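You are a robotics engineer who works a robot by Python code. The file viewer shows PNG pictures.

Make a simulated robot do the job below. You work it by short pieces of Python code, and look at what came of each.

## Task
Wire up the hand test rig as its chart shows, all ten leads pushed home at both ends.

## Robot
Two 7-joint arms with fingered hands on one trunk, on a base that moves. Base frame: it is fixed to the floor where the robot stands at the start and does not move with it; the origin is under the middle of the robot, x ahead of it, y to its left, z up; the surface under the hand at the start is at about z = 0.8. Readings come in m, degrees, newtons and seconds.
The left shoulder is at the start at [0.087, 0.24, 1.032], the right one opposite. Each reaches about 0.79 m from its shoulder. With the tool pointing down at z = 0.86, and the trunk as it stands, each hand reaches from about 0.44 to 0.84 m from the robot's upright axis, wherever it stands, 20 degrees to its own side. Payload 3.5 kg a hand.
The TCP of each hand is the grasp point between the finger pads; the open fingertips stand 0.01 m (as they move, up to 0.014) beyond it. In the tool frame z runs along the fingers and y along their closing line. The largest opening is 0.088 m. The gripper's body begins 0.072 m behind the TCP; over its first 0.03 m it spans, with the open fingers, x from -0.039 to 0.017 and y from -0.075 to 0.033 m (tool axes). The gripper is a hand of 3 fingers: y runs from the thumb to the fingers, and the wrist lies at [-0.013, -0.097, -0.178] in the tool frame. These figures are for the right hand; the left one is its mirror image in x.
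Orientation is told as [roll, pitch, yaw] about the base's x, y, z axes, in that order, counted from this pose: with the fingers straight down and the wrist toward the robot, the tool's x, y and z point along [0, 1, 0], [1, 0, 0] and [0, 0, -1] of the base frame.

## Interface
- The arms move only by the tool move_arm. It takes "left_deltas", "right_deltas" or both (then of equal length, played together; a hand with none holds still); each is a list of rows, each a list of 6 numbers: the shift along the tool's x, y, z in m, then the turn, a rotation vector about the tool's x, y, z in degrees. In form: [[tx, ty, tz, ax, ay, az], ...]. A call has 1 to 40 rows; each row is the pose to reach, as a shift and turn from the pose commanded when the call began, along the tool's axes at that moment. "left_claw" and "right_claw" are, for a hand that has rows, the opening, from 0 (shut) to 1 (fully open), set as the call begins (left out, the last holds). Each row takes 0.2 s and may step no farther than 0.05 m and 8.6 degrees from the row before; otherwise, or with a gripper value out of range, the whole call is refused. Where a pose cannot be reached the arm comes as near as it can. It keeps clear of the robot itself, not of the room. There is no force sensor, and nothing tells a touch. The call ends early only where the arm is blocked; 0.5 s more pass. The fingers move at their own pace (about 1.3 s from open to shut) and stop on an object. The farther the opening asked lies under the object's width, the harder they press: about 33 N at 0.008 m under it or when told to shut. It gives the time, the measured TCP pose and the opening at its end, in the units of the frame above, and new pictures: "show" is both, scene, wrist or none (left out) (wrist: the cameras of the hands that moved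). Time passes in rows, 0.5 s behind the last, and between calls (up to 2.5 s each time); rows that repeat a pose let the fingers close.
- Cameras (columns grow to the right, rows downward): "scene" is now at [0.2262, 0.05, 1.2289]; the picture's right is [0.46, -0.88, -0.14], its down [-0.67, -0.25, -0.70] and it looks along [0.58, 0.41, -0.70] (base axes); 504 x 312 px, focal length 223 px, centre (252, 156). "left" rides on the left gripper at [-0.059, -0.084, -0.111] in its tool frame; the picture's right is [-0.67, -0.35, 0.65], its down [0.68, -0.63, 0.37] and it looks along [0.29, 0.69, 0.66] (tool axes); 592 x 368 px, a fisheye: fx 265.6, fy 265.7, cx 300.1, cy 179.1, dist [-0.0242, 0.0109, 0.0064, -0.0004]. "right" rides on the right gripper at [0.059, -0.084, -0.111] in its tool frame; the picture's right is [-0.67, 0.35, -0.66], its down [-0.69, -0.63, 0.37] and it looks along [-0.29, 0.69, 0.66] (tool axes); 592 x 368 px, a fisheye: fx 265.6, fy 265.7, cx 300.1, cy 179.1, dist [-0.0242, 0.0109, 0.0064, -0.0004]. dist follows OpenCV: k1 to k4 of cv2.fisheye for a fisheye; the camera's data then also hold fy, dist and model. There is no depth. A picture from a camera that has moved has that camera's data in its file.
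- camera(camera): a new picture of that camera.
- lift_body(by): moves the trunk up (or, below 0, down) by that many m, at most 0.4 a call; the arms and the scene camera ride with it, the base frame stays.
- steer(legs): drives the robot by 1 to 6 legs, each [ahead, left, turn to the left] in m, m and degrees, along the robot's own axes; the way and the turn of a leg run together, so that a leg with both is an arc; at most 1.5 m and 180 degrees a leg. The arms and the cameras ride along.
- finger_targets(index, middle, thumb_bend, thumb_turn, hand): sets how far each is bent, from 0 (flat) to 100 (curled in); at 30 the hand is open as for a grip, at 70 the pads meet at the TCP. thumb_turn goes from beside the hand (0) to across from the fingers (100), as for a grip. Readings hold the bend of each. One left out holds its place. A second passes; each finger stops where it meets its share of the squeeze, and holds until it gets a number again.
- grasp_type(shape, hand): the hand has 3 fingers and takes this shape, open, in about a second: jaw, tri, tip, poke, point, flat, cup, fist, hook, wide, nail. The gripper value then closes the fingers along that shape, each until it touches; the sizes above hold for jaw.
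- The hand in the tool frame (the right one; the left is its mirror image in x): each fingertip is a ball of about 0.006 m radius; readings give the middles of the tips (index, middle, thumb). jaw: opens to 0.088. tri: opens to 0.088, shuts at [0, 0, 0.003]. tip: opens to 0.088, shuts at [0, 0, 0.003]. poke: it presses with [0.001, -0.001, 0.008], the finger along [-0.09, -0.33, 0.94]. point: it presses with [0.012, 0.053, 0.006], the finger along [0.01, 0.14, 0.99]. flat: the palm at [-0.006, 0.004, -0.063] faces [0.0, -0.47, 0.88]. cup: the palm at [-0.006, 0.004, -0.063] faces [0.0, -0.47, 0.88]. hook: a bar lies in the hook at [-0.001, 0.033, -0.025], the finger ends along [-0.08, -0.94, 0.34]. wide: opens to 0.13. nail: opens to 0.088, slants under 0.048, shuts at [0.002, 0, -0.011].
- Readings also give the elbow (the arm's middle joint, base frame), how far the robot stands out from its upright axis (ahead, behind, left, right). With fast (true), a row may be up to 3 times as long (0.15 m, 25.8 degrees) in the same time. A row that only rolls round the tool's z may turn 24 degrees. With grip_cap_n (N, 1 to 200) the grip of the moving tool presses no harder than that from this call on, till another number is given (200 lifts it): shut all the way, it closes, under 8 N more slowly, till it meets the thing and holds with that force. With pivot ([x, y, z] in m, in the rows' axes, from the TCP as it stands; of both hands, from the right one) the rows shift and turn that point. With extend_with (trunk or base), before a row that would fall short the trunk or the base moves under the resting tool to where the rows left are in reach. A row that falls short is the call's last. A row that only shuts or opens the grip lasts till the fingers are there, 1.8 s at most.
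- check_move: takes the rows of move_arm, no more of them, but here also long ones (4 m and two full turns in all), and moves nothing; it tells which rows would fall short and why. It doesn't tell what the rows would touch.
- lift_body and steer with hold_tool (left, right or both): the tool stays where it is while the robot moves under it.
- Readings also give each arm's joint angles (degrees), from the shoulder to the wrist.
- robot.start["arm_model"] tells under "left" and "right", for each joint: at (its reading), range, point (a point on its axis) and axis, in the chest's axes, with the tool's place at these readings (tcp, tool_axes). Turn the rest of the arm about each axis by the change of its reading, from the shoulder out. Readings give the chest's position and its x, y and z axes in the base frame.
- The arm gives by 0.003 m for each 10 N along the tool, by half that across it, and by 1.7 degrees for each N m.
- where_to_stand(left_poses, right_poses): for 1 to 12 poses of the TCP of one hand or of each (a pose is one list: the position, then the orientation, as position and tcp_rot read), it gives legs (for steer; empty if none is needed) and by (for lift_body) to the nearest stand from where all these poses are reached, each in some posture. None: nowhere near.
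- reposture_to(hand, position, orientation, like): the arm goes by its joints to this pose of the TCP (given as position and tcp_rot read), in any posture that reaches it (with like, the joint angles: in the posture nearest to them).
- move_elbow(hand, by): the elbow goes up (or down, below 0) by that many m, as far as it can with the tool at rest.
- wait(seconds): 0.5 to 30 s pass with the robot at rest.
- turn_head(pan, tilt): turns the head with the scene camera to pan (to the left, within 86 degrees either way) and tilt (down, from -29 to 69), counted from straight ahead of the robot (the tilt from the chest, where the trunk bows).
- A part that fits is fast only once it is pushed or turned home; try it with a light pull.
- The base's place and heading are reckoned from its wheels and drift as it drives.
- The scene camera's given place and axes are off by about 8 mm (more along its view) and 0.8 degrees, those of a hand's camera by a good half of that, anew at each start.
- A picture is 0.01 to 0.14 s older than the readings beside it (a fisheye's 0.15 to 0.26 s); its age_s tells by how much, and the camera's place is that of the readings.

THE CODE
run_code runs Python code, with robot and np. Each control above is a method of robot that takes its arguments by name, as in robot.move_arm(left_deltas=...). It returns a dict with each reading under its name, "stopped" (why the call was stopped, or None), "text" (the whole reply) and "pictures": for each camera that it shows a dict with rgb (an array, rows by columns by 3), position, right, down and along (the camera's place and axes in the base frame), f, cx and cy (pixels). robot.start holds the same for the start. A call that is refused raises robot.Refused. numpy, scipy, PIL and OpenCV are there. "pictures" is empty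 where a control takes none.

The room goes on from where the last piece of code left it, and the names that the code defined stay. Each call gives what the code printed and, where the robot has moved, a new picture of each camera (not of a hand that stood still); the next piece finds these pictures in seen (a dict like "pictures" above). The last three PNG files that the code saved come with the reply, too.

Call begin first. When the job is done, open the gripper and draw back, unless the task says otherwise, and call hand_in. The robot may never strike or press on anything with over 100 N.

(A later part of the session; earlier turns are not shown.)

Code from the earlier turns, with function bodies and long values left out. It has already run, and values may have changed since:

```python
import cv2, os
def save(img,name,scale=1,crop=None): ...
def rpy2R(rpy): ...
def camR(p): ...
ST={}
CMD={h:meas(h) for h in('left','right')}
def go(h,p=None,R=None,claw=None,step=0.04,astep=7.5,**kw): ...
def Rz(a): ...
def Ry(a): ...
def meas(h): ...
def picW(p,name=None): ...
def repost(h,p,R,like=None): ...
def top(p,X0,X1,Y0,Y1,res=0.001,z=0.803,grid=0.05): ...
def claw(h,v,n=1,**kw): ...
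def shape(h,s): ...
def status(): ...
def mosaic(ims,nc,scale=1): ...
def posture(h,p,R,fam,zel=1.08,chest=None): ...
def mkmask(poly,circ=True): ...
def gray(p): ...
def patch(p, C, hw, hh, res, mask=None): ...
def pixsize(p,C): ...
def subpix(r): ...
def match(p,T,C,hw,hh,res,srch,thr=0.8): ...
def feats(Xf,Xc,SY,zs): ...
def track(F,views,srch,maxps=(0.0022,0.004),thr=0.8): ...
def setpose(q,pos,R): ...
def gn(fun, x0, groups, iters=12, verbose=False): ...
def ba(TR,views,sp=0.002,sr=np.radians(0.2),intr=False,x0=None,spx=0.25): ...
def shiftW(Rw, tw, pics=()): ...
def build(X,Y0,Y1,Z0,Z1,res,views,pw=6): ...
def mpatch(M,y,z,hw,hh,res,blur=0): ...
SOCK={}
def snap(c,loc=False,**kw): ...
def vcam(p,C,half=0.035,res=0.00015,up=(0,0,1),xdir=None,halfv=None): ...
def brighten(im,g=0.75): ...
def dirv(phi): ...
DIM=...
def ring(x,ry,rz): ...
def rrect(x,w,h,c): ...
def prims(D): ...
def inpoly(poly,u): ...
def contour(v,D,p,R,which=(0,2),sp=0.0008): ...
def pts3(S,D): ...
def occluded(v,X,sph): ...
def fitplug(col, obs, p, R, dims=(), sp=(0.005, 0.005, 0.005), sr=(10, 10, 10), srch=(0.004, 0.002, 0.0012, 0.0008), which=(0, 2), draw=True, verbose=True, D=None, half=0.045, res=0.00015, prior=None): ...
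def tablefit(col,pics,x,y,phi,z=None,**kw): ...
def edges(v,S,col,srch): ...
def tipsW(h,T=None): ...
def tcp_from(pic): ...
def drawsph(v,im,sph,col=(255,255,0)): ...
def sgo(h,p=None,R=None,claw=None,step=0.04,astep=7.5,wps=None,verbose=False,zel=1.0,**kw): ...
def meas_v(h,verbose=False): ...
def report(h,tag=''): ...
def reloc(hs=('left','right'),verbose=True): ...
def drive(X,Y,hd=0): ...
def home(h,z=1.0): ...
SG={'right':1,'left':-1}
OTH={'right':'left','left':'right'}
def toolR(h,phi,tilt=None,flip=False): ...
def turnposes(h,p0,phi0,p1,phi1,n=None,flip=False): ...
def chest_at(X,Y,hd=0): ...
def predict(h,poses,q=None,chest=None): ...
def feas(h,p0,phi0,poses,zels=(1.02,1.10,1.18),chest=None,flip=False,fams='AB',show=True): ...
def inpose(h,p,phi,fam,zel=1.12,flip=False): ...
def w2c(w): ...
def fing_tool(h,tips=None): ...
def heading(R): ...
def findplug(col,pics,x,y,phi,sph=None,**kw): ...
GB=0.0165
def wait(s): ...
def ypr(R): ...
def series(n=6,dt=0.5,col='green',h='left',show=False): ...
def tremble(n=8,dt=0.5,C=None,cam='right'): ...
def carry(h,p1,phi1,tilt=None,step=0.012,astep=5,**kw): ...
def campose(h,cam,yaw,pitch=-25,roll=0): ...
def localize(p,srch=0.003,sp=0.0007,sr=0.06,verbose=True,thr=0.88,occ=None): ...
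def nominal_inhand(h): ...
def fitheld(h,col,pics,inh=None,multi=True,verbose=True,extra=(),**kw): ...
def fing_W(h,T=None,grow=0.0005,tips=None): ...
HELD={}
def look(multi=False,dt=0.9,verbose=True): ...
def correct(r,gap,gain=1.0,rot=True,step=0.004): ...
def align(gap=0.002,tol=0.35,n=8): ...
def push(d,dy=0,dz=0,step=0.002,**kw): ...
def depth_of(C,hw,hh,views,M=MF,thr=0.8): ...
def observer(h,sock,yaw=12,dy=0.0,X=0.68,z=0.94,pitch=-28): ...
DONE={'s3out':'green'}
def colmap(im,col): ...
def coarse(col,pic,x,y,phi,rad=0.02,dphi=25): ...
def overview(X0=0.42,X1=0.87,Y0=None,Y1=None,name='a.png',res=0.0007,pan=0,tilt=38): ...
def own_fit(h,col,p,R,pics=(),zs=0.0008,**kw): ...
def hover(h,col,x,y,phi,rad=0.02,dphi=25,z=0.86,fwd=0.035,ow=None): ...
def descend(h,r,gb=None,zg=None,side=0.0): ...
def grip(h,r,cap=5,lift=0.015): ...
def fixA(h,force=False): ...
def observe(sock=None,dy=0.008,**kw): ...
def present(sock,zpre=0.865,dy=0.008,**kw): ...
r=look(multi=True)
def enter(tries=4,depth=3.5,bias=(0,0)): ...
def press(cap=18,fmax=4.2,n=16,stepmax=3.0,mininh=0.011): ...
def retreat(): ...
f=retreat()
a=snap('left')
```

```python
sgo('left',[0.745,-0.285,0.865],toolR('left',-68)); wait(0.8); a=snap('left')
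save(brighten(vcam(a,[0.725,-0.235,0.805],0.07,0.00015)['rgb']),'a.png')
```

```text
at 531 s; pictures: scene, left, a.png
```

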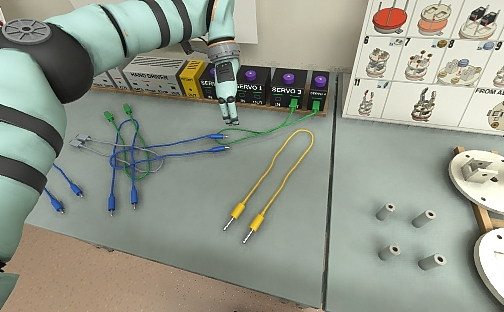

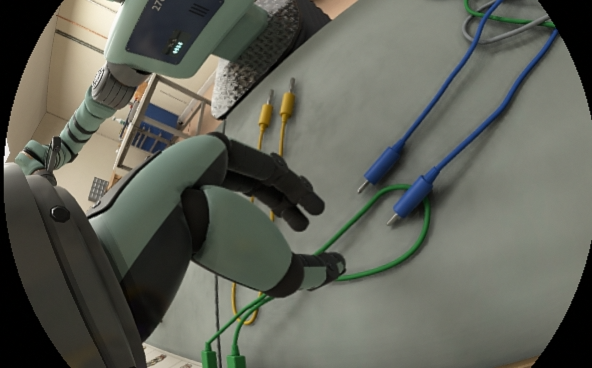

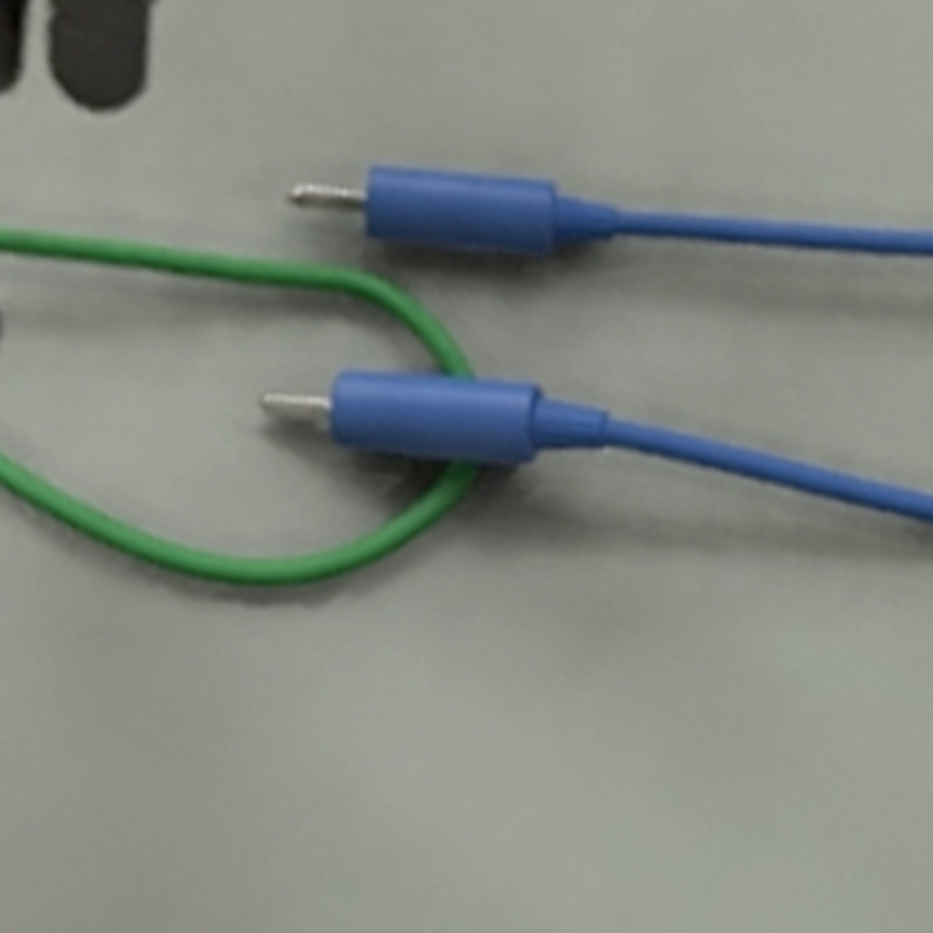

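```python
sgo('left',[0.70,-0.25,0.875],toolR('left',-20)); wait(0.8); a2=snap('left')
sgo('left',[0.74,-0.33,0.86],toolR('left',-95)); wait(0.8); a3=snap('left')
ims=[]
for x,y in((0.727,-0.243),(0.688,-0.26)):
    x,y,ph,sc=coarse('blue',a,x,y,-68)
    f=findplug('blue',[a,a2,a3],x,y,ph,sp=(0.005,0.005,0.005)); ims+=f['ims']
save(mosaic(ims,3),'b.png')
```

```text
fit blue p [ 0.7279 -0.2559  0.8083] ypr [-70.9  10.8  -0.6] sd mm [0.06 0.09 0.15] deg [0.02 0.39 0.15] inl [46, 90, 71] of [113, 97, 106] {}
fit blue p [ 0.6941 -0.2725  0.8086] ypr [-65.5  -1.2   0. ] sd mm [0.08 0.12 0.17] deg [0.01 0.47 0.22] inl [74, 102, 58] of [115, 107, 102] {}
at 538 s; pictures: scene, left, b.png
```

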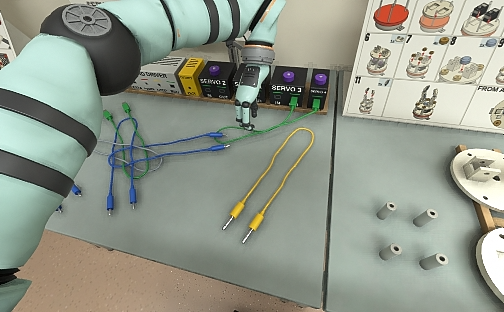

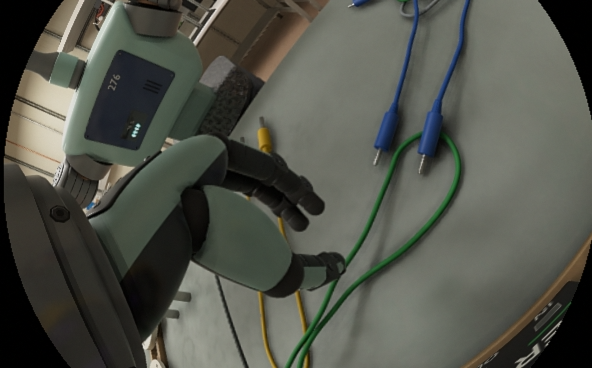

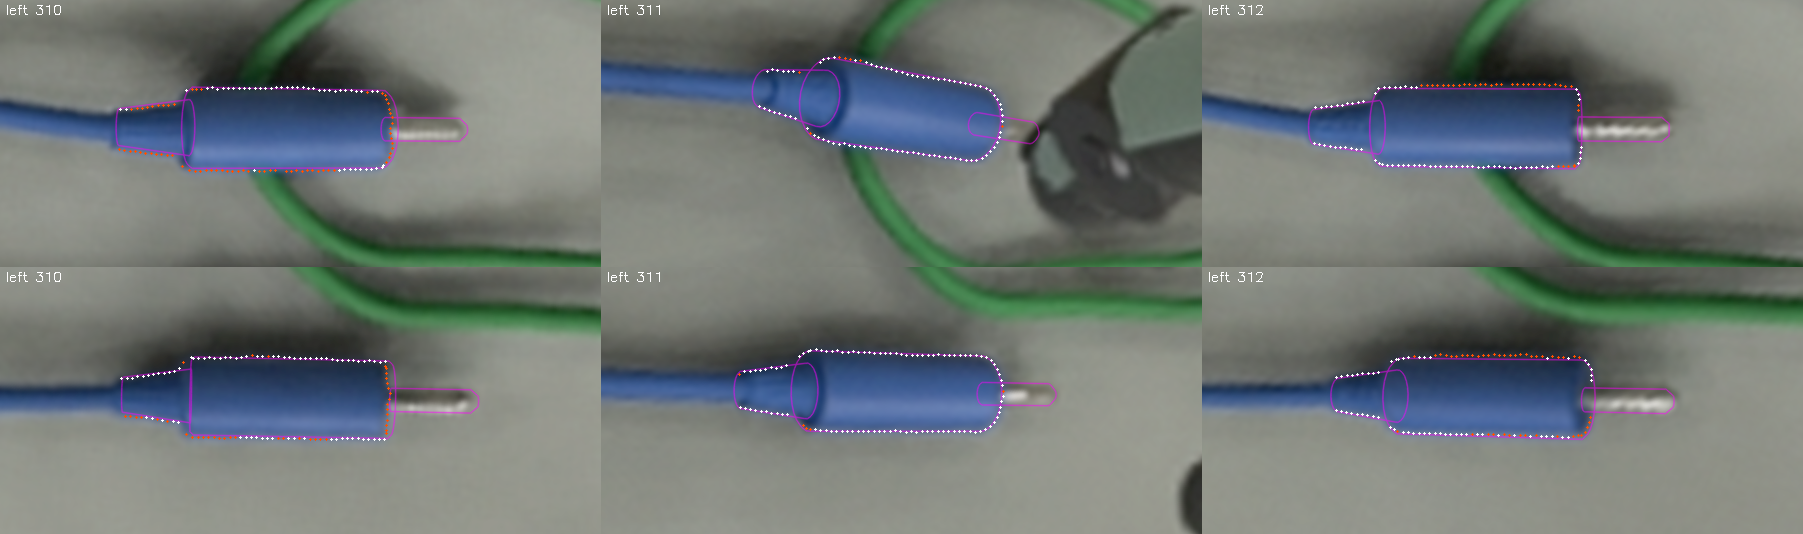

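```python
def place(h,x,y,phi,z=0.8125,zt=0.85,ow=None):
    D=DIM[HELD['col']]
    carry(h,[CMD[h][0][0],CMD[h][0][1],max(zt,CMD[h][0][2])],heading(CMD[h][1]@toolR(h,0).T))
    carry(h,[x,y,zt],phi); go(h,[x,y,z],None,step=0.006,verbose=False); wait(0.5)
    claw(h,w2c(ow or D['W']+0.012),n=3,verbose=False); wait(0.5)
    go(h,[x,y,zt],None,step=0.012,verbose=False); HELD.clear()
r=hover('left','blue',0.688,-0.259,-65); r2=descend('left',r); f=grip('left',r2)
save(mosaic(r['ims']+r2['ims']+f['ims'],3),'a.png')
```

```text
fit blue p [ 0.6937 -0.2719  0.8083] ypr [-68.    4.3  -0.1] sd mm [0.24 0.25 0.57] deg [0.01 2.46 1.19] inl [110] of [115] {}
coarse score 0.87
fit blue p [ 0.6932 -0.2699  0.8089] ypr [-70.9   7.   -0.4] sd mm [0.54 0.6  0.7 ] deg [0.02 2.51 1.74] inl [69] of [78] {}
xy error mm [-0.   1.5  0. ]
w 0.0 [[-0.0074, 0.0061, 0.0034], [0.0069, 0.0048, 0.0054], [0.0016, -0.0136, 0.0033]] inh [15.3  0.8  3.8] ypr [-71.2   6.9  -0.4] inl [2] [3]
at 550 s; pictures: scene, left
```

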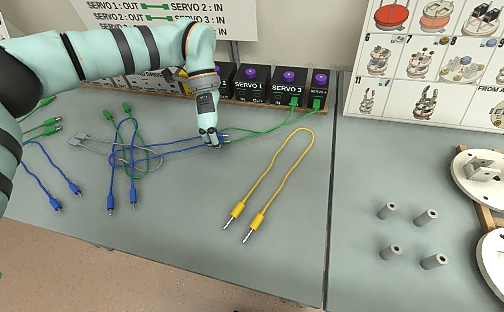

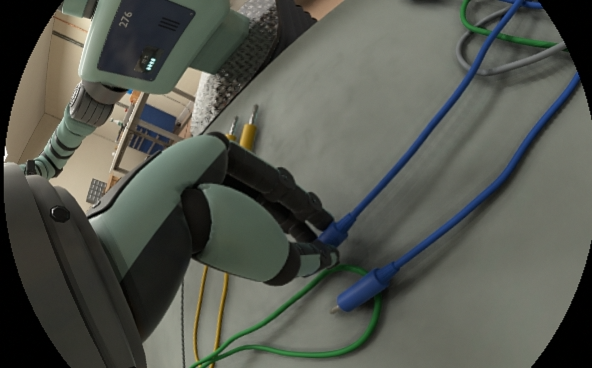

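```python
_save=save; CNT=[0]
def save(img,name=None,scale=1,crop=None):
    CNT[0]+=1; _save(img,'v%04d.png'%CNT[0],scale,crop)
wait(0.5); a=snap('left'); print(ST['left_fingertips'],ST['left_gripper_width'],ST['left_bend']); status()
save(mosaic(r['ims']+r2['ims']+f['ims'],3)); save(brighten(vcam(a,meas('left')[0],0.04,0.0001)['rgb'],0.6))
```

```text
[[-0.0074, 0.0061, 0.0034], [0.0069, 0.0048, 0.0054], [0.0016, -0.0136, 0.0033]] 0.0 [68.0, 69.0, 70.0, 100.0]
left [ 0.6881 -0.2568  0.8262] [   4.1    0.  -157.8] cmderr [ 0.6 -1.4  0.4] w 0.0 tri q [102.6, 60.4, -91.6, 78.6, -82.4, 112.7, 17.8] elb [ 0.538 -0.073  1.077]
right [ 0.6494 -0.696   1.    ] [ -0.2 -14.8  25. ] cmderr [ 0.5 -1.6 -0. ] w 0.0807 fist q [90.1, 107.7, -52.8, 137.4, 97.9, -56.3, 58.2] elb [ 0.343 -0.985  1.133]
base [ 0.169  -0.4743  0.6889] chest [ 0.2272 -0.4705  1.035 ] t 550.7
at 551 s; pictures: scene, v0002.png
```

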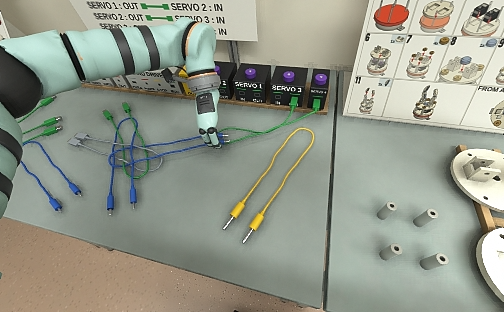

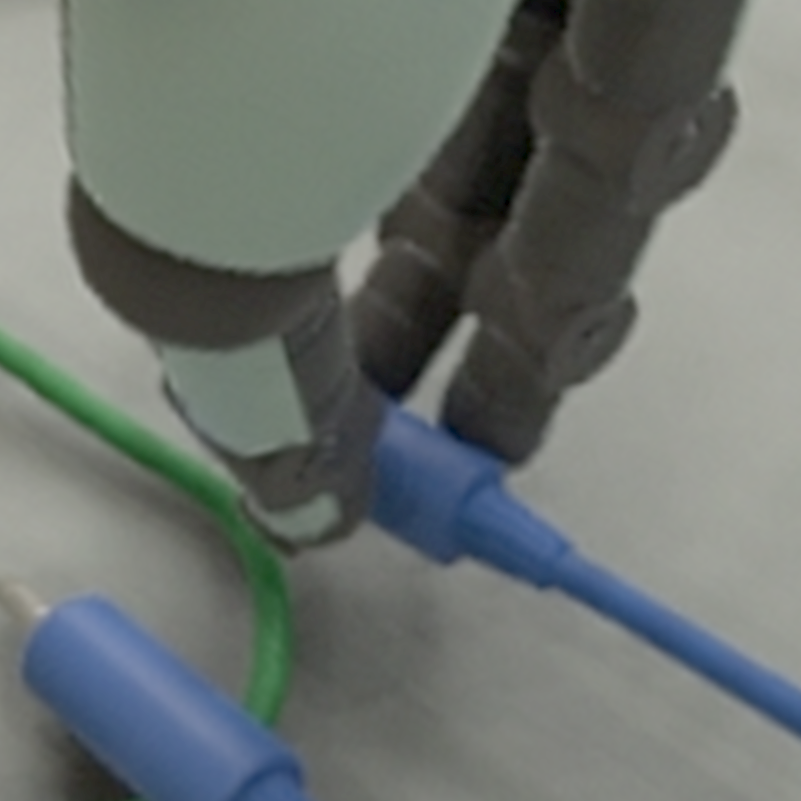

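```python
sgo('right',wps=[([0.72,-0.50,0.92],rpy2R([0,-30,55])),([0.745,-0.345,0.872],rpy2R([0,-38,72]))]); wait(0.8)
b=snap('right',True); a=snap('left'); C=meas('left')[0]
f=fitheld('left','blue',[a,b],(np.array([0.016,-0.004,0.007]),nominal_inhand('left')[1])); print(f['inh'][0])
v=vcam(b,C,0.03,0.0001)
save(mosaic([brighten(v['rgb'],0.6),np.vstack([cv2.resize(i,None,fx=0.82,fy=0.82) for i in f['ims']])],2)); print(ST['left_fingertips'])
```

```text
loc right 318 n 39 / 39 face 29 med 0.10 d mm [-0.9  1.  -0. ] deg [ 0.06 -0.04 -0.11] sd [0.17 0.13 0.11]
fit blue p [ 0.6991 -0.2706  0.8194] ypr [-64.6  -1.1  -0.1] sd mm [0.16 0.2  0.14] deg [0.01 0.44 0.37] inl [39, 34] of [40, 49] {}
[ 0.0171 -0.0043  0.0079]
[[-0.0074, 0.0061, 0.0034], [0.0054, 0.0047, 0.0042], [0.0, -0.0138, 0.0039]]
at 557 s; pictures: scene, right, v0003.png
```

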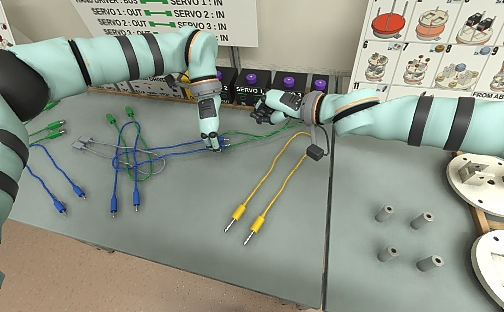

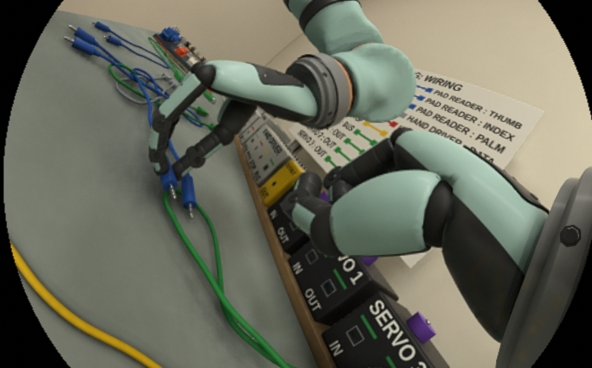

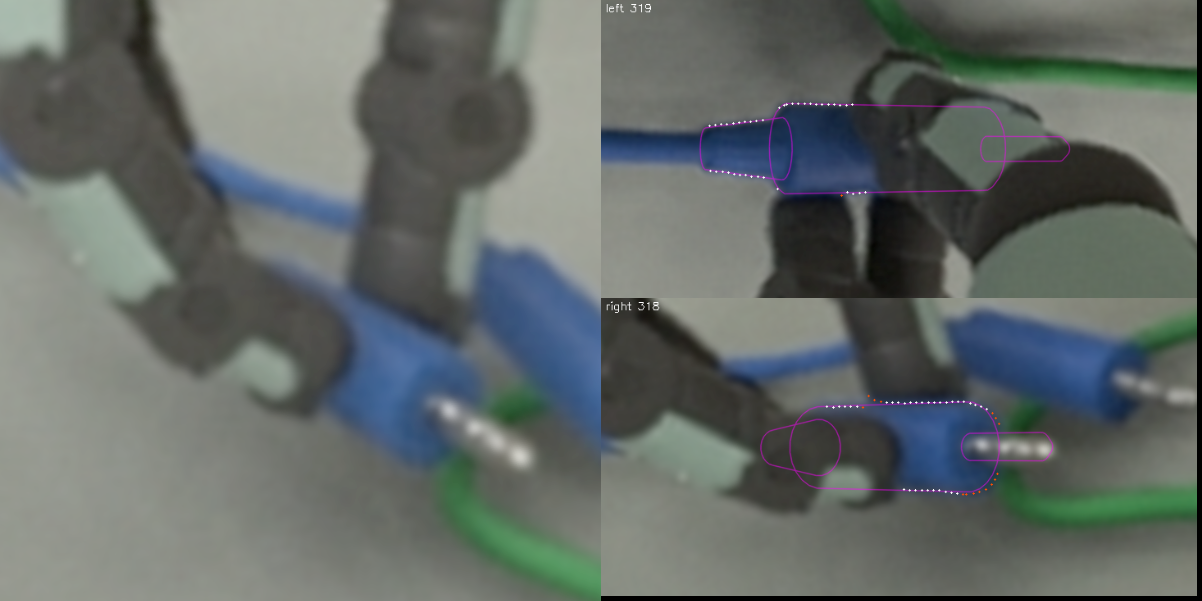

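```python
sgo('right',wps=[([0.72,-0.50,0.93],rpy2R([0,-25,50])),home('right')])
place('left',0.485,-0.215,-85,zt=0.845,z=0.813)
r=hover('left','blue',0.723,-0.242,-70)
r=own_fit('left','blue',r['p'],Rz(-70)@Ry(10),pics=(a3,),zs=0.003)
r2=descend('left',r,zg=0.8135); f=grip('left',r2)
save(mosaic(r['ims']+r2['ims']+f['ims'],2))
```

```text
fit blue p [ 0.7262 -0.2568  0.8085] ypr [-72.    8.1  -0.4] sd mm [0.24 0.28 0.54] deg [0.02 2.39 1.2 ] inl [88] of [113] {}
coarse score 0.84
fit blue p [ 0.7267 -0.2559  0.81  ] ypr [-74.3  12.5  -0.9] sd mm [0.23 0.23 0.51] deg [0.05 1.69 0.84] inl [97, 8] of [111, 44] {}
fit blue p [ 0.7274 -0.2548  0.8108] ypr [-75.4  13.2  -1.1] sd mm [0.6  0.52 0.61] deg [0.01 2.24 1.79] inl [78] of [81] {}
xy error mm [-0.6  1.2  0. ]
w 0.0058 [[-0.0072, 0.0093, 0.0041], [0.0073, 0.0099, 0.004], [-0.0005, -0.012, 0.0028]] inh [18.2  0.4  3.4] ypr [-79.7   3.9  -1.7] inl [54] [55]
at 582 s; pictures: scene, right, left, v0004.png
```

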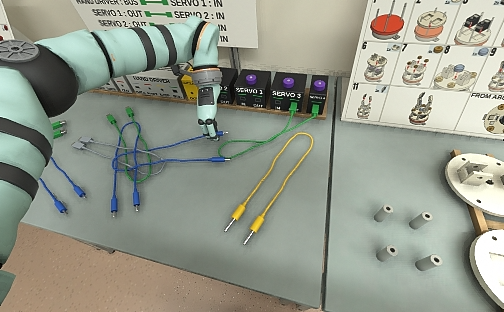

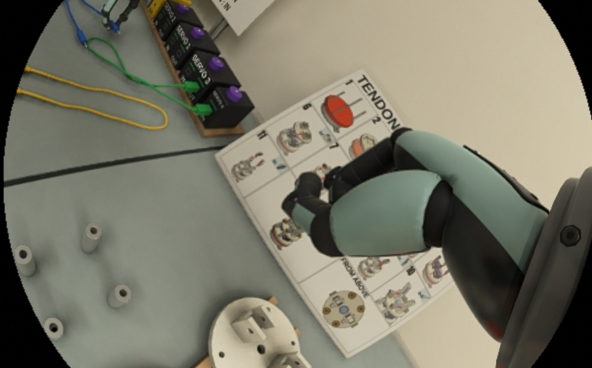

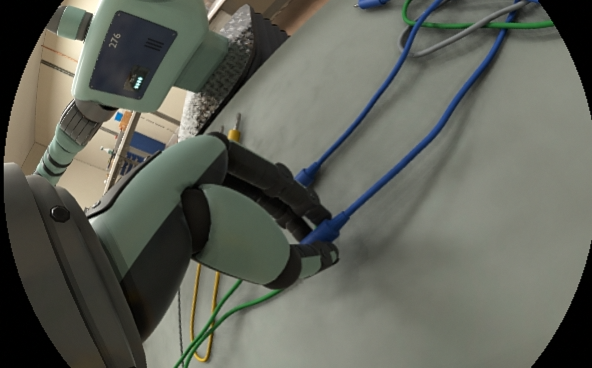

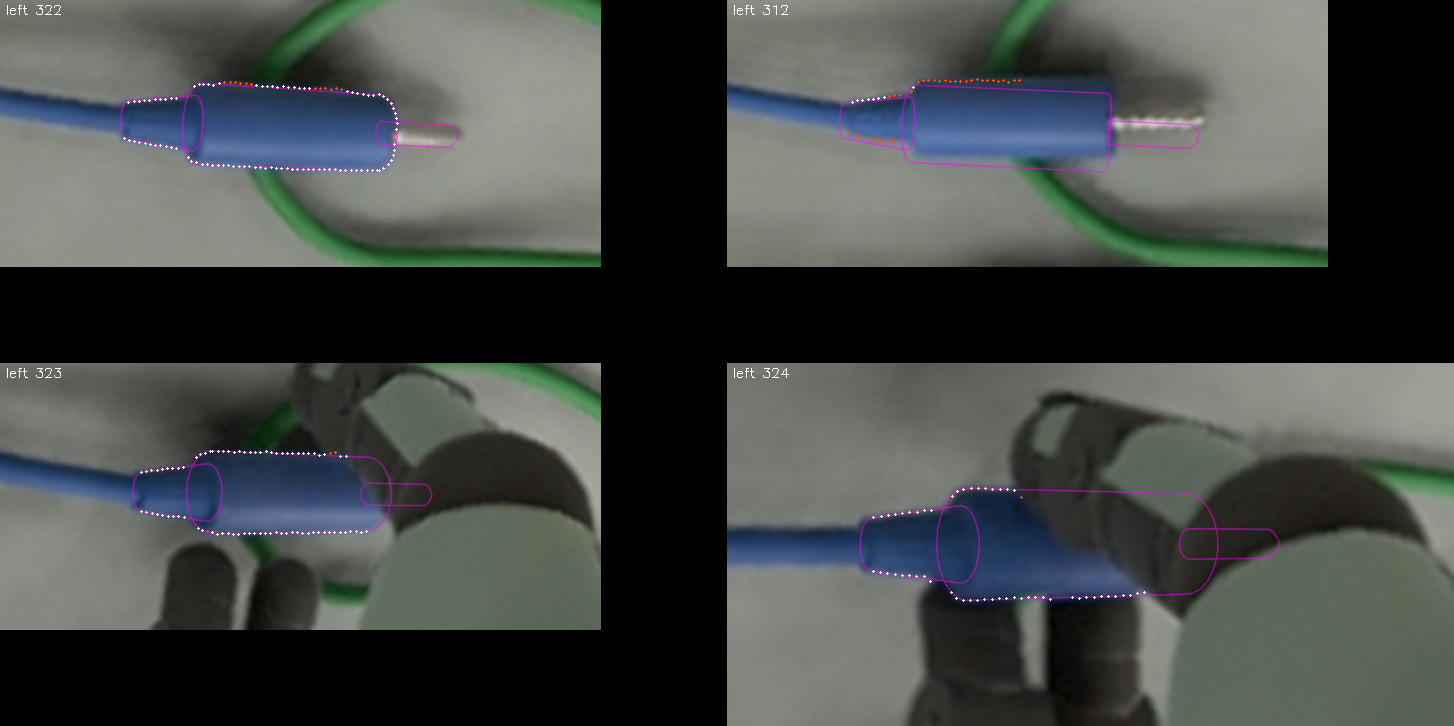

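```python
def gapw(h):
    T=np.array(ST[h+'_fingertips']); return (T[0,1]+T[1,1])/2-T[2,1]
def check(tag='',dt=0.6):
    h=HELD['h']; wait(dt); a=snap(h); f=fitheld(h,HELD['col'],[a],HELD.get('inh'),multi=False,verbose=False)
    ok=gapw(h)>DIM[HELD['col']]['W']+0.0045 and f['ninl'][0]>15
    if ok: HELD['inh']=f['inh']
    print(tag,'gap %.1f'%(gapw(h)*1e3),'w',ST[h+'_gripper_width'],ST[h+'_bend'],'inh',(f['inh'][0]*1e3).round(1),'rel',ypr(toolR(h,0)@f['inh'][1]).round(1),'inl',f['ninl'],'OK' if ok else 'LOST?')
    if not ok: raise RuntimeError('hold lost')
    return f
check('now'); check('5s',5)
carry('left',[0.71,-0.24,0.855],-78); check('up')
carry('left',[0.62,-0.235,0.855],-82); check('mid')
carry('left',[0.53,-0.225,0.85],-85); check('end')
place('left',0.53,-0.225,-85,zt=0.85,z=0.811)
```

```text
now gap 21.6 w 0.0058 [66.0, 67.0, 66.0, 100.0] inh [18.4  0.3  3.1] rel [-4.8  2.4 -1.4] inl [50] OK
5s gap 21.6 w 0.0058 [66.0, 67.0, 66.0, 100.0] inh [18.5  0.   2.7] rel [-4.1  1.5 -1.4] inl [53] OK
up gap 21.6 w 0.0058 [66.0, 67.0, 66.0, 100.0] inh [18.4 -0.4  2.1] rel [-3.6  0.6 -1.3] inl [52] OK
mid gap 21.6 w 0.0058 [66.0, 67.0, 66.0, 100.0] inh [18.6  0.   2.3] rel [-5.   1.3 -1.4] inl [49] OK
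end gap 20.7 w 0.0063 [67.0, 67.0, 65.0, 100.0] inh [18.8  0.7  3. ] rel [-5.7  0.7 -1.4] inl [49] OK
at 602 s; pictures: scene, left
```

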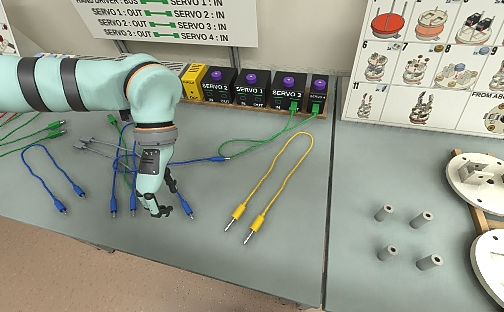

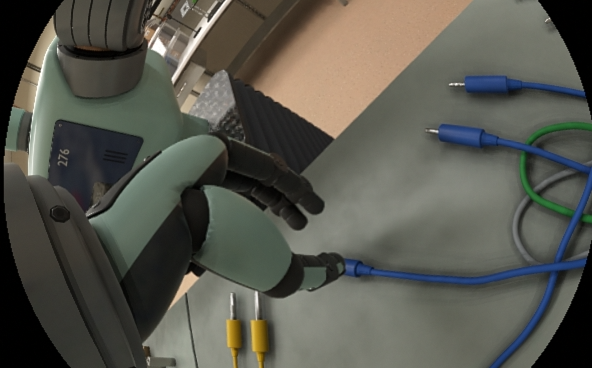

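```python
sgo('left',[0.60,-0.25,0.87],toolR('left',-80))
r=hover('left','blue',0.66,-0.265,-80,rad=0.035,dphi=30)
sgo('right',wps=[([0.70,-0.50,0.92],rpy2R([0,-30,55])),([0.70,-0.365,0.872],rpy2R([0,-38,62]))])
r2=descend('left',r)
def front(tag):
    a=snap('left'); b=snap('right'); print(tag,meas('left')[0],ST['left_fingertips'],ST['left_bend'],ST['left_gripper_width'])
    return brighten(vcam(b,meas('left')[0],0.028,0.00013)['rgb'],0.6),brighten(vcam(a,meas('left')[0],0.028,0.00013)['rgb'],0.6)
S=[front('down')]
claw('left',w2c(0.014),n=3,grip_cap_n=3,verbose=False); wait(0.5); S.append(front('near'))
claw('left',0,n=3,grip_cap_n=3,verbose=False); wait(0.5); S.append(front('shut'))
go('left',CMD['left'][0]+[0,0,0.008],None,step=0.003,verbose=False); wait(0.8); S.append(front('lift'))
save(mosaic([s[0] for s in S]+[s[1] for s in S],4))
```

```text
fit blue p [ 0.668  -0.2775  0.8078] ypr [-77.4   0.9   0. ] sd mm [0.28 0.22 0.64] deg [0.02 2.16 1.02] inl [97] of [114] {}
coarse score 0.88
fit blue p [ 0.6686 -0.2765  0.8093] ypr [-81.7   6.8  -0.3] sd mm [0.38 0.48 0.54] deg [0.01 1.77 1.24] inl [77] of [84] {}
xy error mm [-1.   1.1  0. ]
down [ 0.665  -0.2622  0.8122] [[-0.0079, 0.0181, 0.0039], [0.0068, 0.0186, 0.0033], [-0.0004, -0.0199, 0.0021]] [58.0, 59.0, 56.0, 100.0] 0.0268
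near [ 0.6646 -0.2622  0.8128] [[-0.0059, 0.0132, 0.0033], [0.0069, 0.0136, 0.0029], [0.0, -0.0139, 0.0018]] [63.0, 63.0, 63.0, 100.0] 0.0165
shut [ 0.6657 -0.2615  0.8121] [[-0.0068, 0.008, 0.0033], [0.0071, 0.008, 0.0028], [0.0002, -0.0114, 0.0026]] [68.0, 68.0, 67.0, 100.0] 0.0059
lift [ 0.6622 -0.2604  0.8192] [[-0.0068, 0.008, 0.0033], [0.0071, 0.008, 0.0028], [0.0002, -0.0114, 0.0026]] [68.0, 68.0, 67.0, 100.0] 0.0057
at 625 s; pictures: scene, right, left, v0005.png
```

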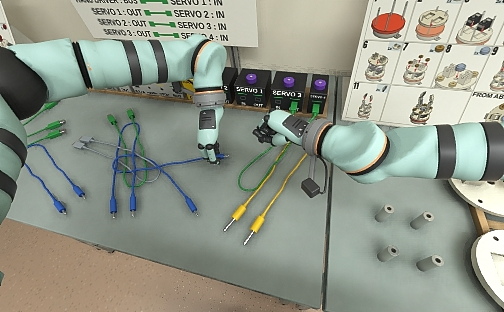

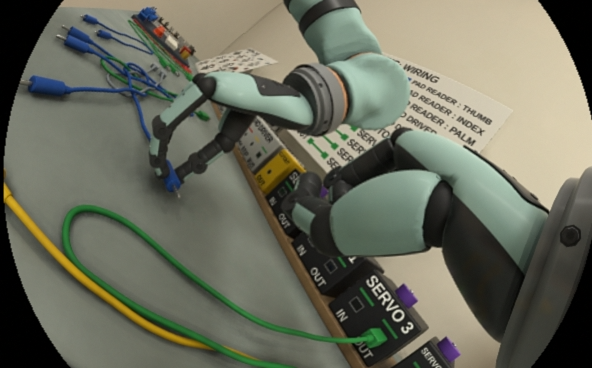

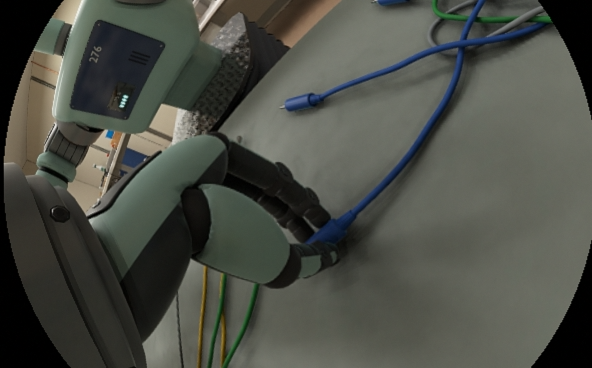

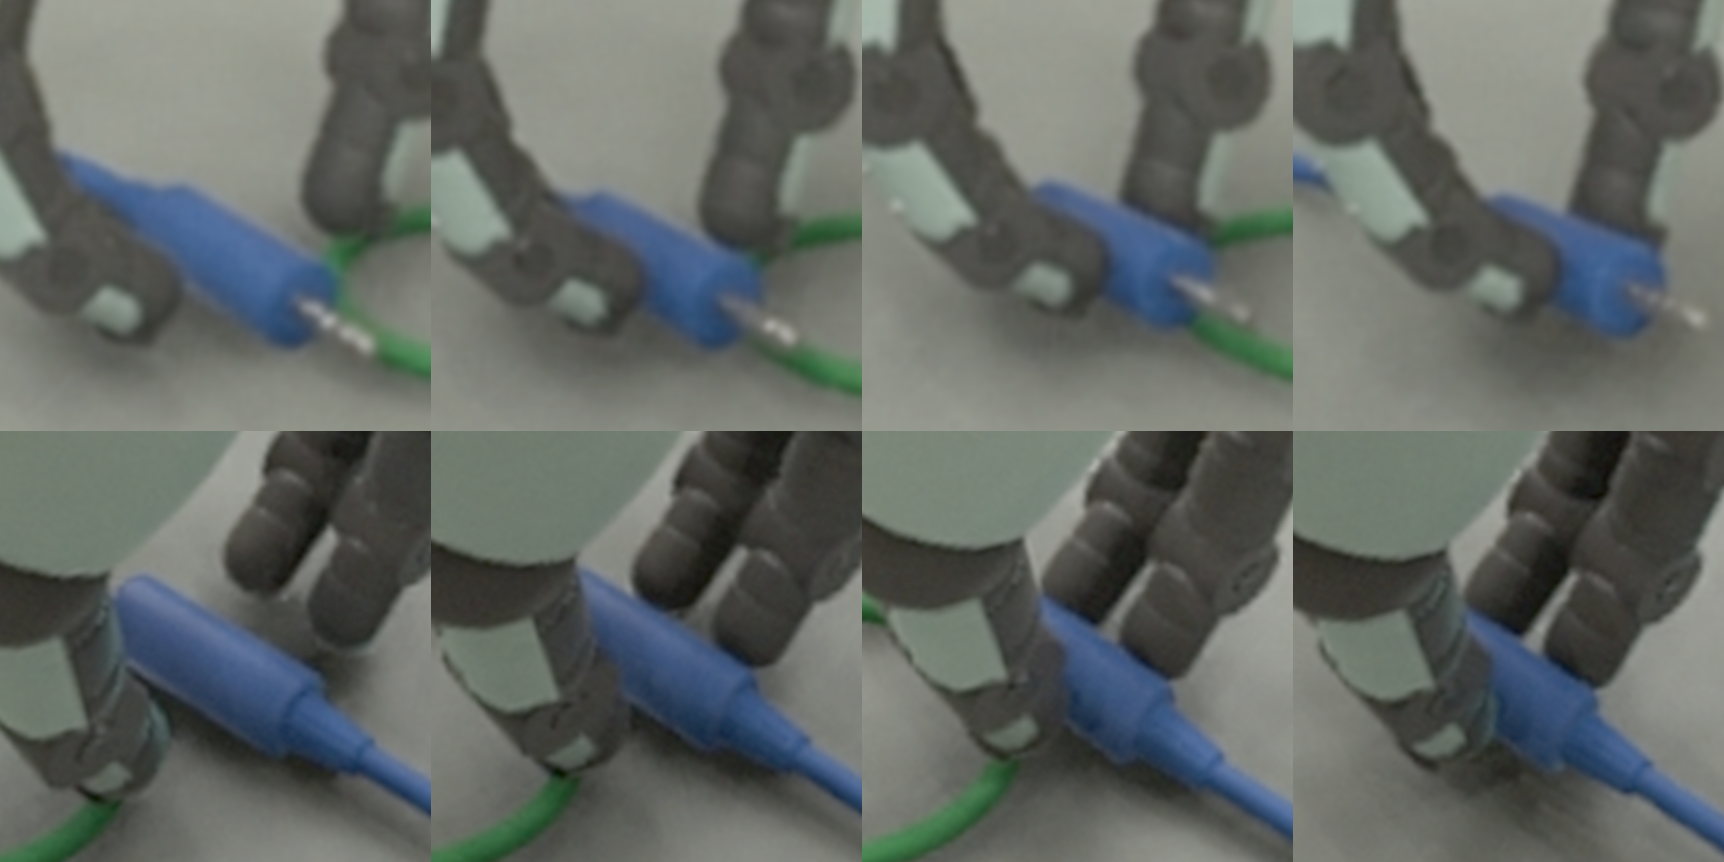

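```python
HELD.clear(); HELD.update(h='left',col='blue')
b=snap('right',True)
def two(tag):
    a=snap('left'); bb=snap('right'); setpose(bb,b['position'],camR(b))
    f=fitheld('left','blue',[a,bb],HELD.get('inh'),multi=False,verbose=False); HELD['inh']=f['inh']
    g=f['inh'][0]-f['inh'][1][:,0]*f['inh'][0][0]
    print(tag,'centre at grip',(g*1e3).round(2),'rel',ypr(toolR('left',0)@f['inh'][1]).round(1),f['ninl'],ST['left_fingertips'])
for i in range(3): two('3N'); wait(4)
claw('left',0,n=2,grip_cap_n=5,verbose=False)
for i in range(3): wait(3); two('5N')
claw('left',0,n=2,grip_cap_n=3,verbose=False)
```

```text
loc right 341 n 40 / 40 face 31 med 0.10 d mm [-0.8  1.7  0.2] deg [ 0.03 -0.07 -0.04] sd [0.18 0.16 0.13]
3N centre at grip [ 0.03 -1.27  4.86] rel [ 1.4 -6.8 -0.1] [38, 33] [[-0.0068, 0.008, 0.0033], [0.0071, 0.008, 0.0028], [0.0002, -0.0114, 0.0026]]
3N centre at grip [ 0.03 -1.32  4.85] rel [ 1.5 -6.8 -0.1] [38, 33] [[-0.0068, 0.008, 0.0033], [0.0071, 0.008, 0.0028], [0.0002, -0.0114, 0.0026]]
3N centre at grip [ 0.02 -1.35  4.8 ] rel [ 1.4 -6.8 -0.1] [41, 33] [[-0.0068, 0.008, 0.0033], [0.0071, 0.008, 0.0028], [0.0002, -0.0114, 0.0026]]
5N centre at grip [ 0.03 -1.41  5.07] rel [ 3.1 -5.2 -0.3] [37, 32] [[-0.0086, 0.008, 0.0024], [0.0074, 0.0071, 0.0047], [-0.0003, -0.0125, 0.0031]]
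5N centre at grip [ 0.03 -1.46  5.08] rel [ 3.3 -5.2 -0.3] [41, 31] [[-0.0086, 0.008, 0.0024], [0.0074, 0.0071, 0.0047], [-0.0003, -0.0125, 0.0031]]
5N centre at grip [ 0.01 -1.86  5.39] rel [ 1.7 -5.7 -0.1] [36, 33] [[-0.0072, 0.0066, 0.004], [0.0074, 0.0071, 0.0047], [-0.0003, -0.0125, 0.0031]]
at 648 s; pictures: scene
```

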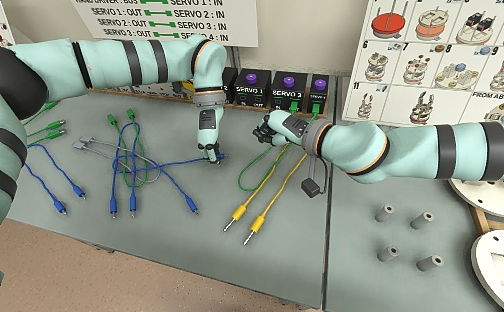

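```python
sgo('right',wps=[([0.70,-0.50,0.93],rpy2R([0,-25,50])),home('right')])
carry('left',[0.655,-0.255,0.845],-85); check('up')
carry('left',[0.57,-0.22,0.845],-105); check('mid')
carry('left',[0.495,-0.19,0.84],-130); check('end')
place('left',0.495,-0.19,-130,zt=0.84,z=0.812)
sgo('left',[0.58,-0.18,0.98],toolR('left',-60))
fixA('left',True); shape('left','fist')
drive(0.165,-0.05,0); sgo('left',[0.73,0.16,0.92],rpy2R([0,-20,-15])); reloc(('left',)); sgo('left',*home('left'))
s=overview(Y0=-0.52,Y1=0.52,res=0.00075)
```

```text
up gap 20.5 w 0.0042 [68.0, 68.0, 67.0, 100.0] inh [16.8 -2.6  3.6] rel [ 0.5 -6.2 -0. ] inl [60] OK
mid gap 19.0 w 0.0063 [70.0, 68.0, 66.0, 100.0] inh [17.2 -1.7  4.4] rel [ 1.2 -9.7 -0.1] inl [38] OK
end gap 6.9 w 0.0 [70.0, 71.0, 70.0, 100.0] inh [17.2 -1.7  4.4] rel [ 1.2 -9.7 -0.1] inl [0] LOST?
Traceback (most recent call last):
  File "code85", line 5, in <module>
    carry('left',[0.495,-0.19,0.84],-130); check('end')
                                           ~~~~~^^^^^^^
  File "code82", line 9, in check
    if not ok: raise RuntimeError('hold lost')
               ^^^^^^^^^^^^^^^^^^^^^^^^^^^^^^^
RuntimeError: hold lost
at 660 s; pictures: scene, right, left
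```

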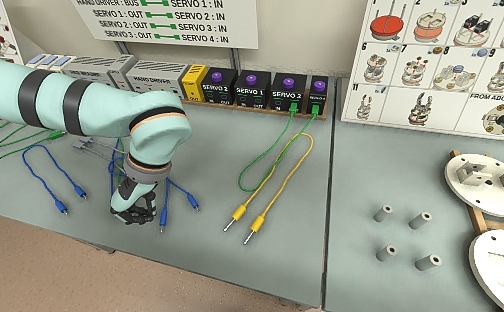

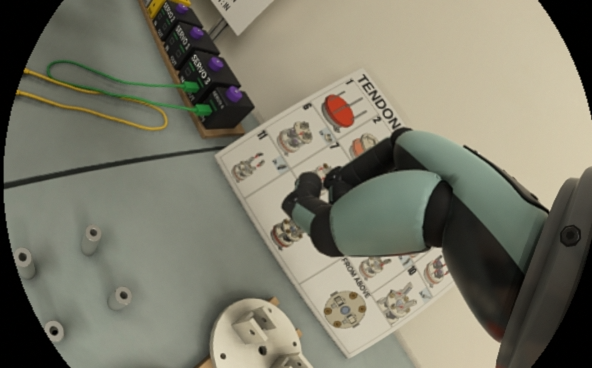

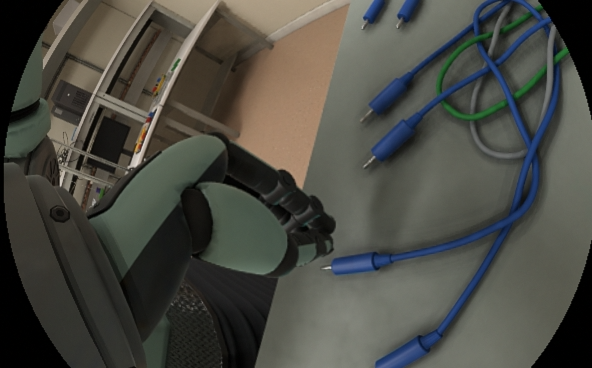

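```python
HELD.clear(); claw('left',0.3,n=2,verbose=False)
sgo('left',wps=[([0.50,-0.19,0.88],None),([0.58,-0.18,0.98],toolR('left',-60))])
fixA('left',True)
drive(0.165,0.28,0)
sgo('right',[0.73,0.10,0.92],rpy2R([0,-20,15])); reloc(('right',)); sgo('right',*home('right'))
s=overview(Y0=-0.25,Y1=0.6,res=0.0006); status()
```

```text
left [ 0.6499 -0.254   0.9991] [ -0.  -14.8 -24.9] [64.9, 96.4, -25.0, 135.7, 96.4, -67.2, 62.8] [0.3676 0.0506 1.0998]
loc right 357 n 70 / 70 face 37 med 0.08 d mm [-0.7  9.2  1.2] deg [-0.03  0.04 -0.13] sd [0.04 0.12 0.1 ]
reloc: base [0.1675 0.2668 0.6889] -> [0.1671 0.277  0.5614]
left [0.6483 0.4935 0.9999] [  0.1 -14.8 -25. ] cmderr [0. 0. 0.] w 0.0272 tri q [65.0, 96.3, -25.1, 135.7, 96.3, -67.2, 62.8] elb [0.367 0.796 1.096]
right [0.6485 0.0541 1.0008] [  0.3 -14.8  24.9] cmderr [ 1.4 -2.8  0.8] w 0.0807 fist q [150.8, 106.3, -121.4, 137.5, 89.3, -50.2, 59.3] elb [ 0.338 -0.231  1.164]
base [0.1671 0.277  0.5614] chest [0.2228 0.2769 1.0442] t 678.5
at 679 s; pictures: scene, right, left, v0006.png
```

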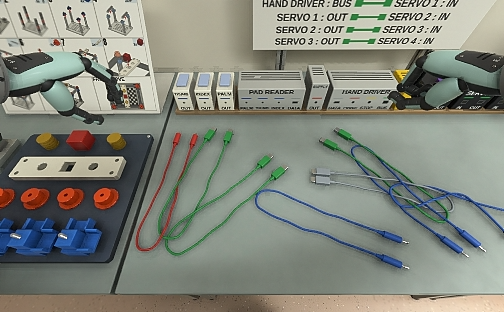

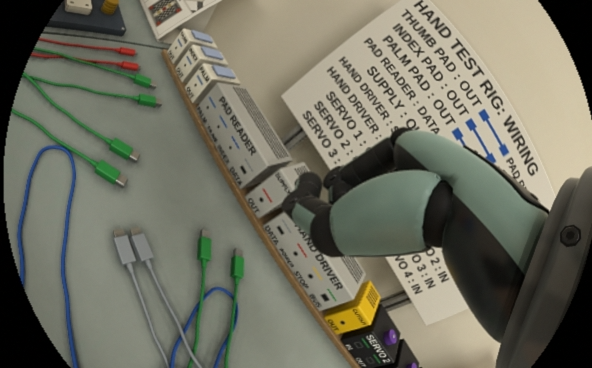

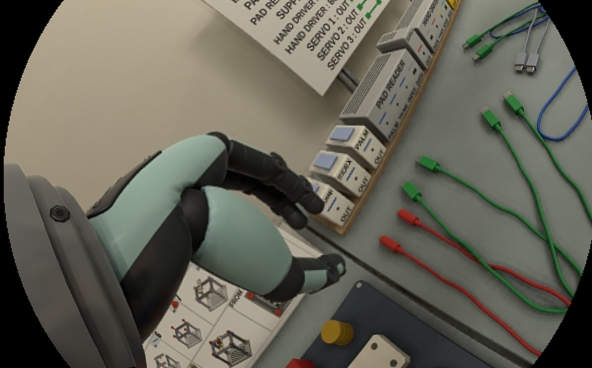

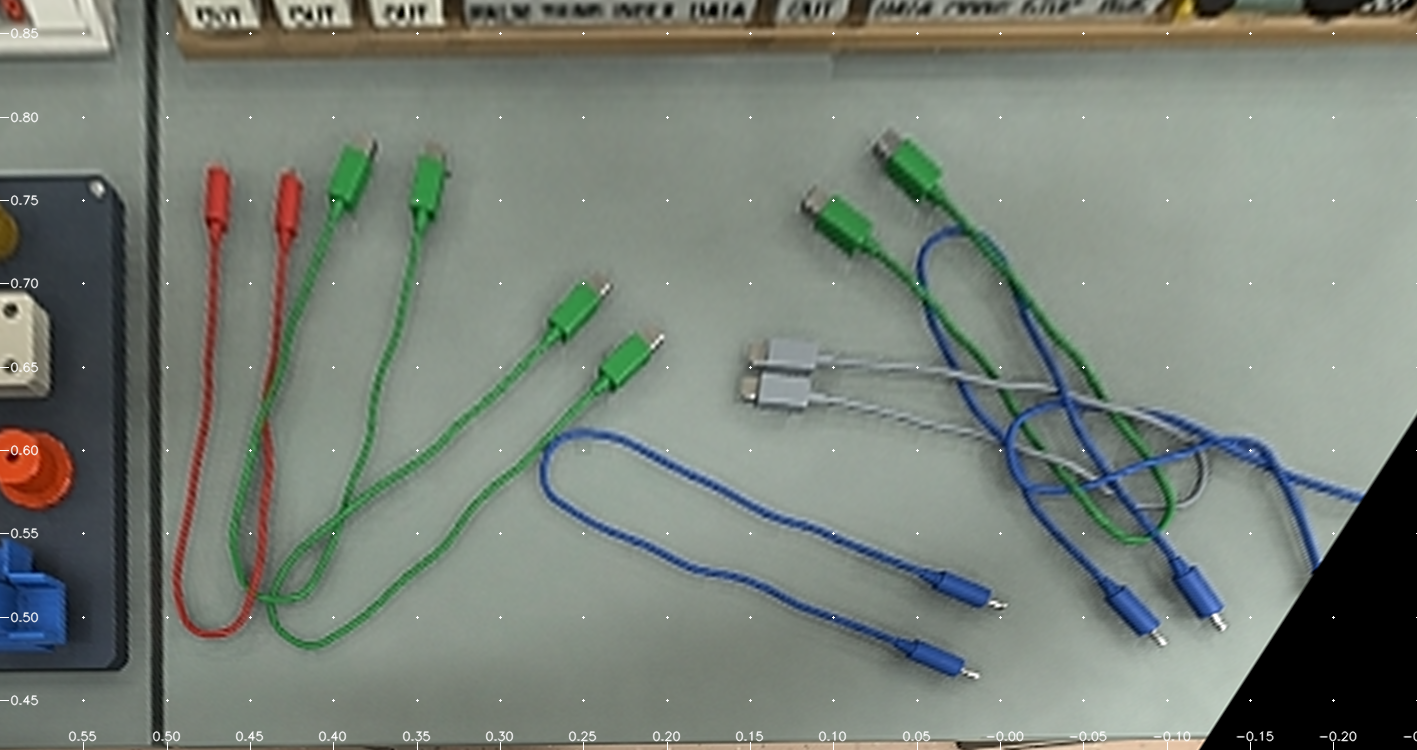

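```python
shape('left','fist')
sgo('left',[0.64,0.47,0.905],rpy2R([0,0,-10])); wait(0.8); a=snap('left',True)
sgo('left',[0.60,0.46,0.90],rpy2R([0,5,-10])); wait(0.8); a2=snap('left',True)
save(mosaic([brighten(top(q,0.46,0.72,0.30,0.52,0.0003,z=0.805)) for q in(a,a2)],2))
```

```text
loc left 359 n 31 / 31 face 31 med 0.06 d mm [-0.8 -0.4  2. ] deg [-0.04 -0.04 -0.03] sd [0.23 0.29 0.28]
loc left 360 n 20 / 20 face 20 med 0.05 d mm [-1.2  0.6  1.3] deg [ 0.03 -0.01 -0.01] sd [0.28 0.32 0.31]
at 684 s; pictures: scene, left, v0007.png
```

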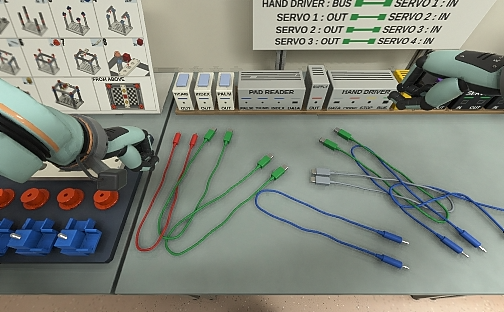

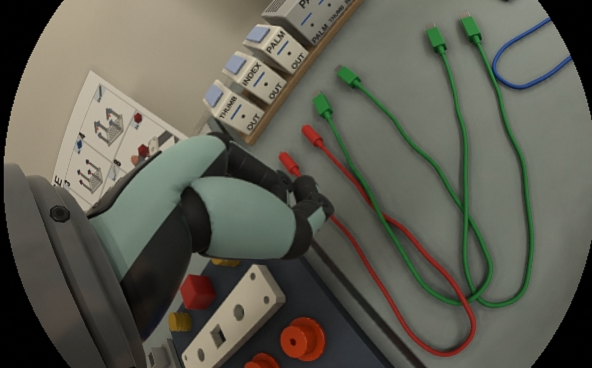

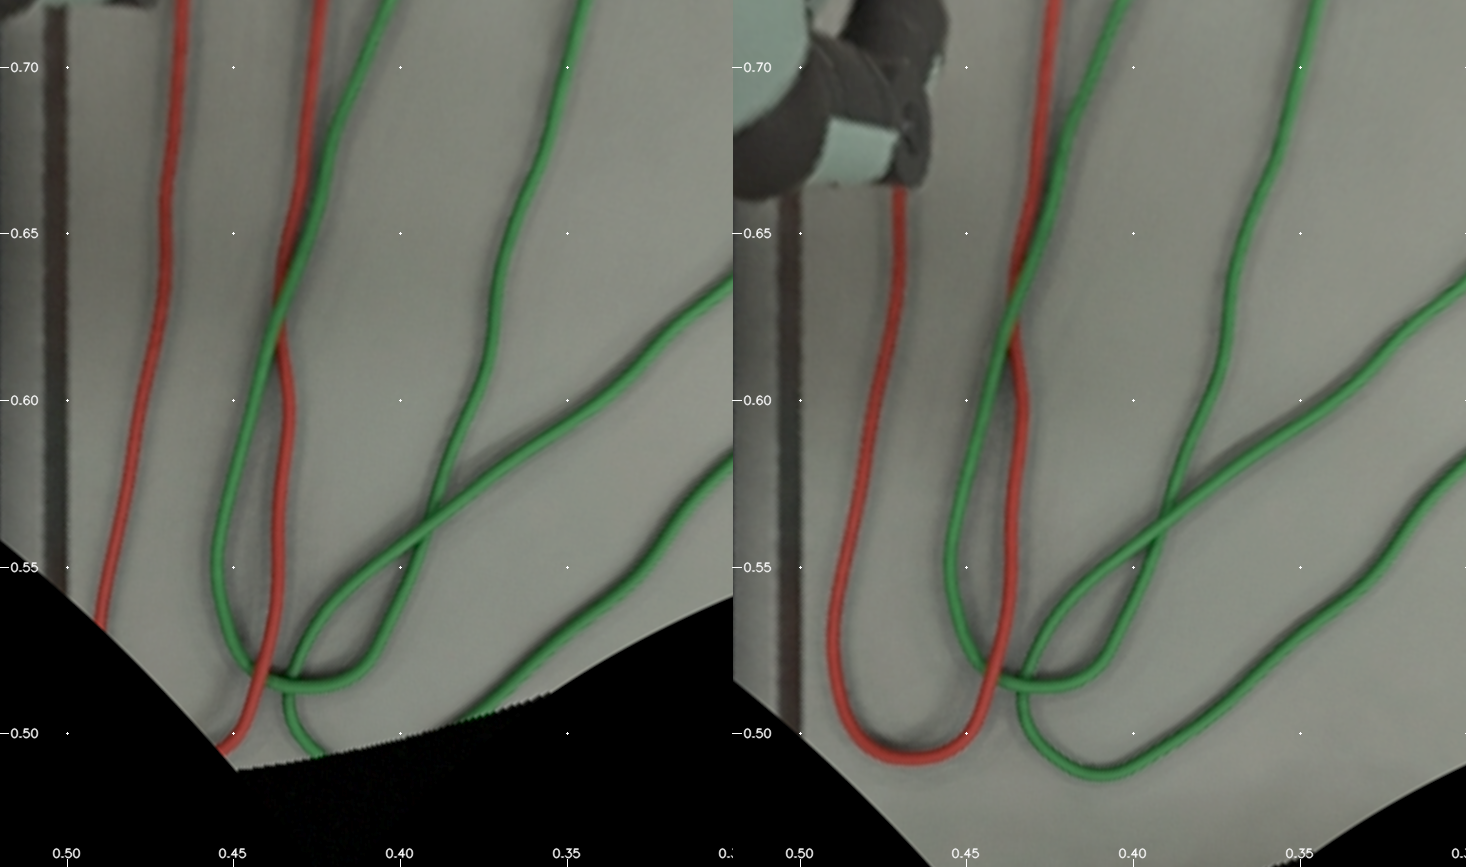

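```python
sgo('left',[0.62,0.47,0.98],rpy2R([0,-10,-20]))
V=[]
for p_,rpy in[([0.70,-0.10,0.90],[0,0,10]),([0.66,-0.14,0.895],[0,0,15])]:
    sgo('right',p_,rpy2R(rpy)); wait(0.8); V.append(snap('right',True))
for q in V: save(brighten(top(q,0.48,0.80,-0.25,0.17,0.0003,z=0.806)))
```

```text
loc right 361 n 85 / 85 face 61 med 0.06 d mm [ 0.  -1.3 -0.2] deg [0.04 0.04 0.07] sd [0.05 0.14 0.13]
loc right 362 n 75 / 75 face 49 med 0.04 d mm [-0.1 -0.7  0.2] deg [-0.02 -0.01 -0.01] sd [0.06 0.17 0.17]
at 690 s; pictures: scene, right, left, v0008.png, v0009.png
```

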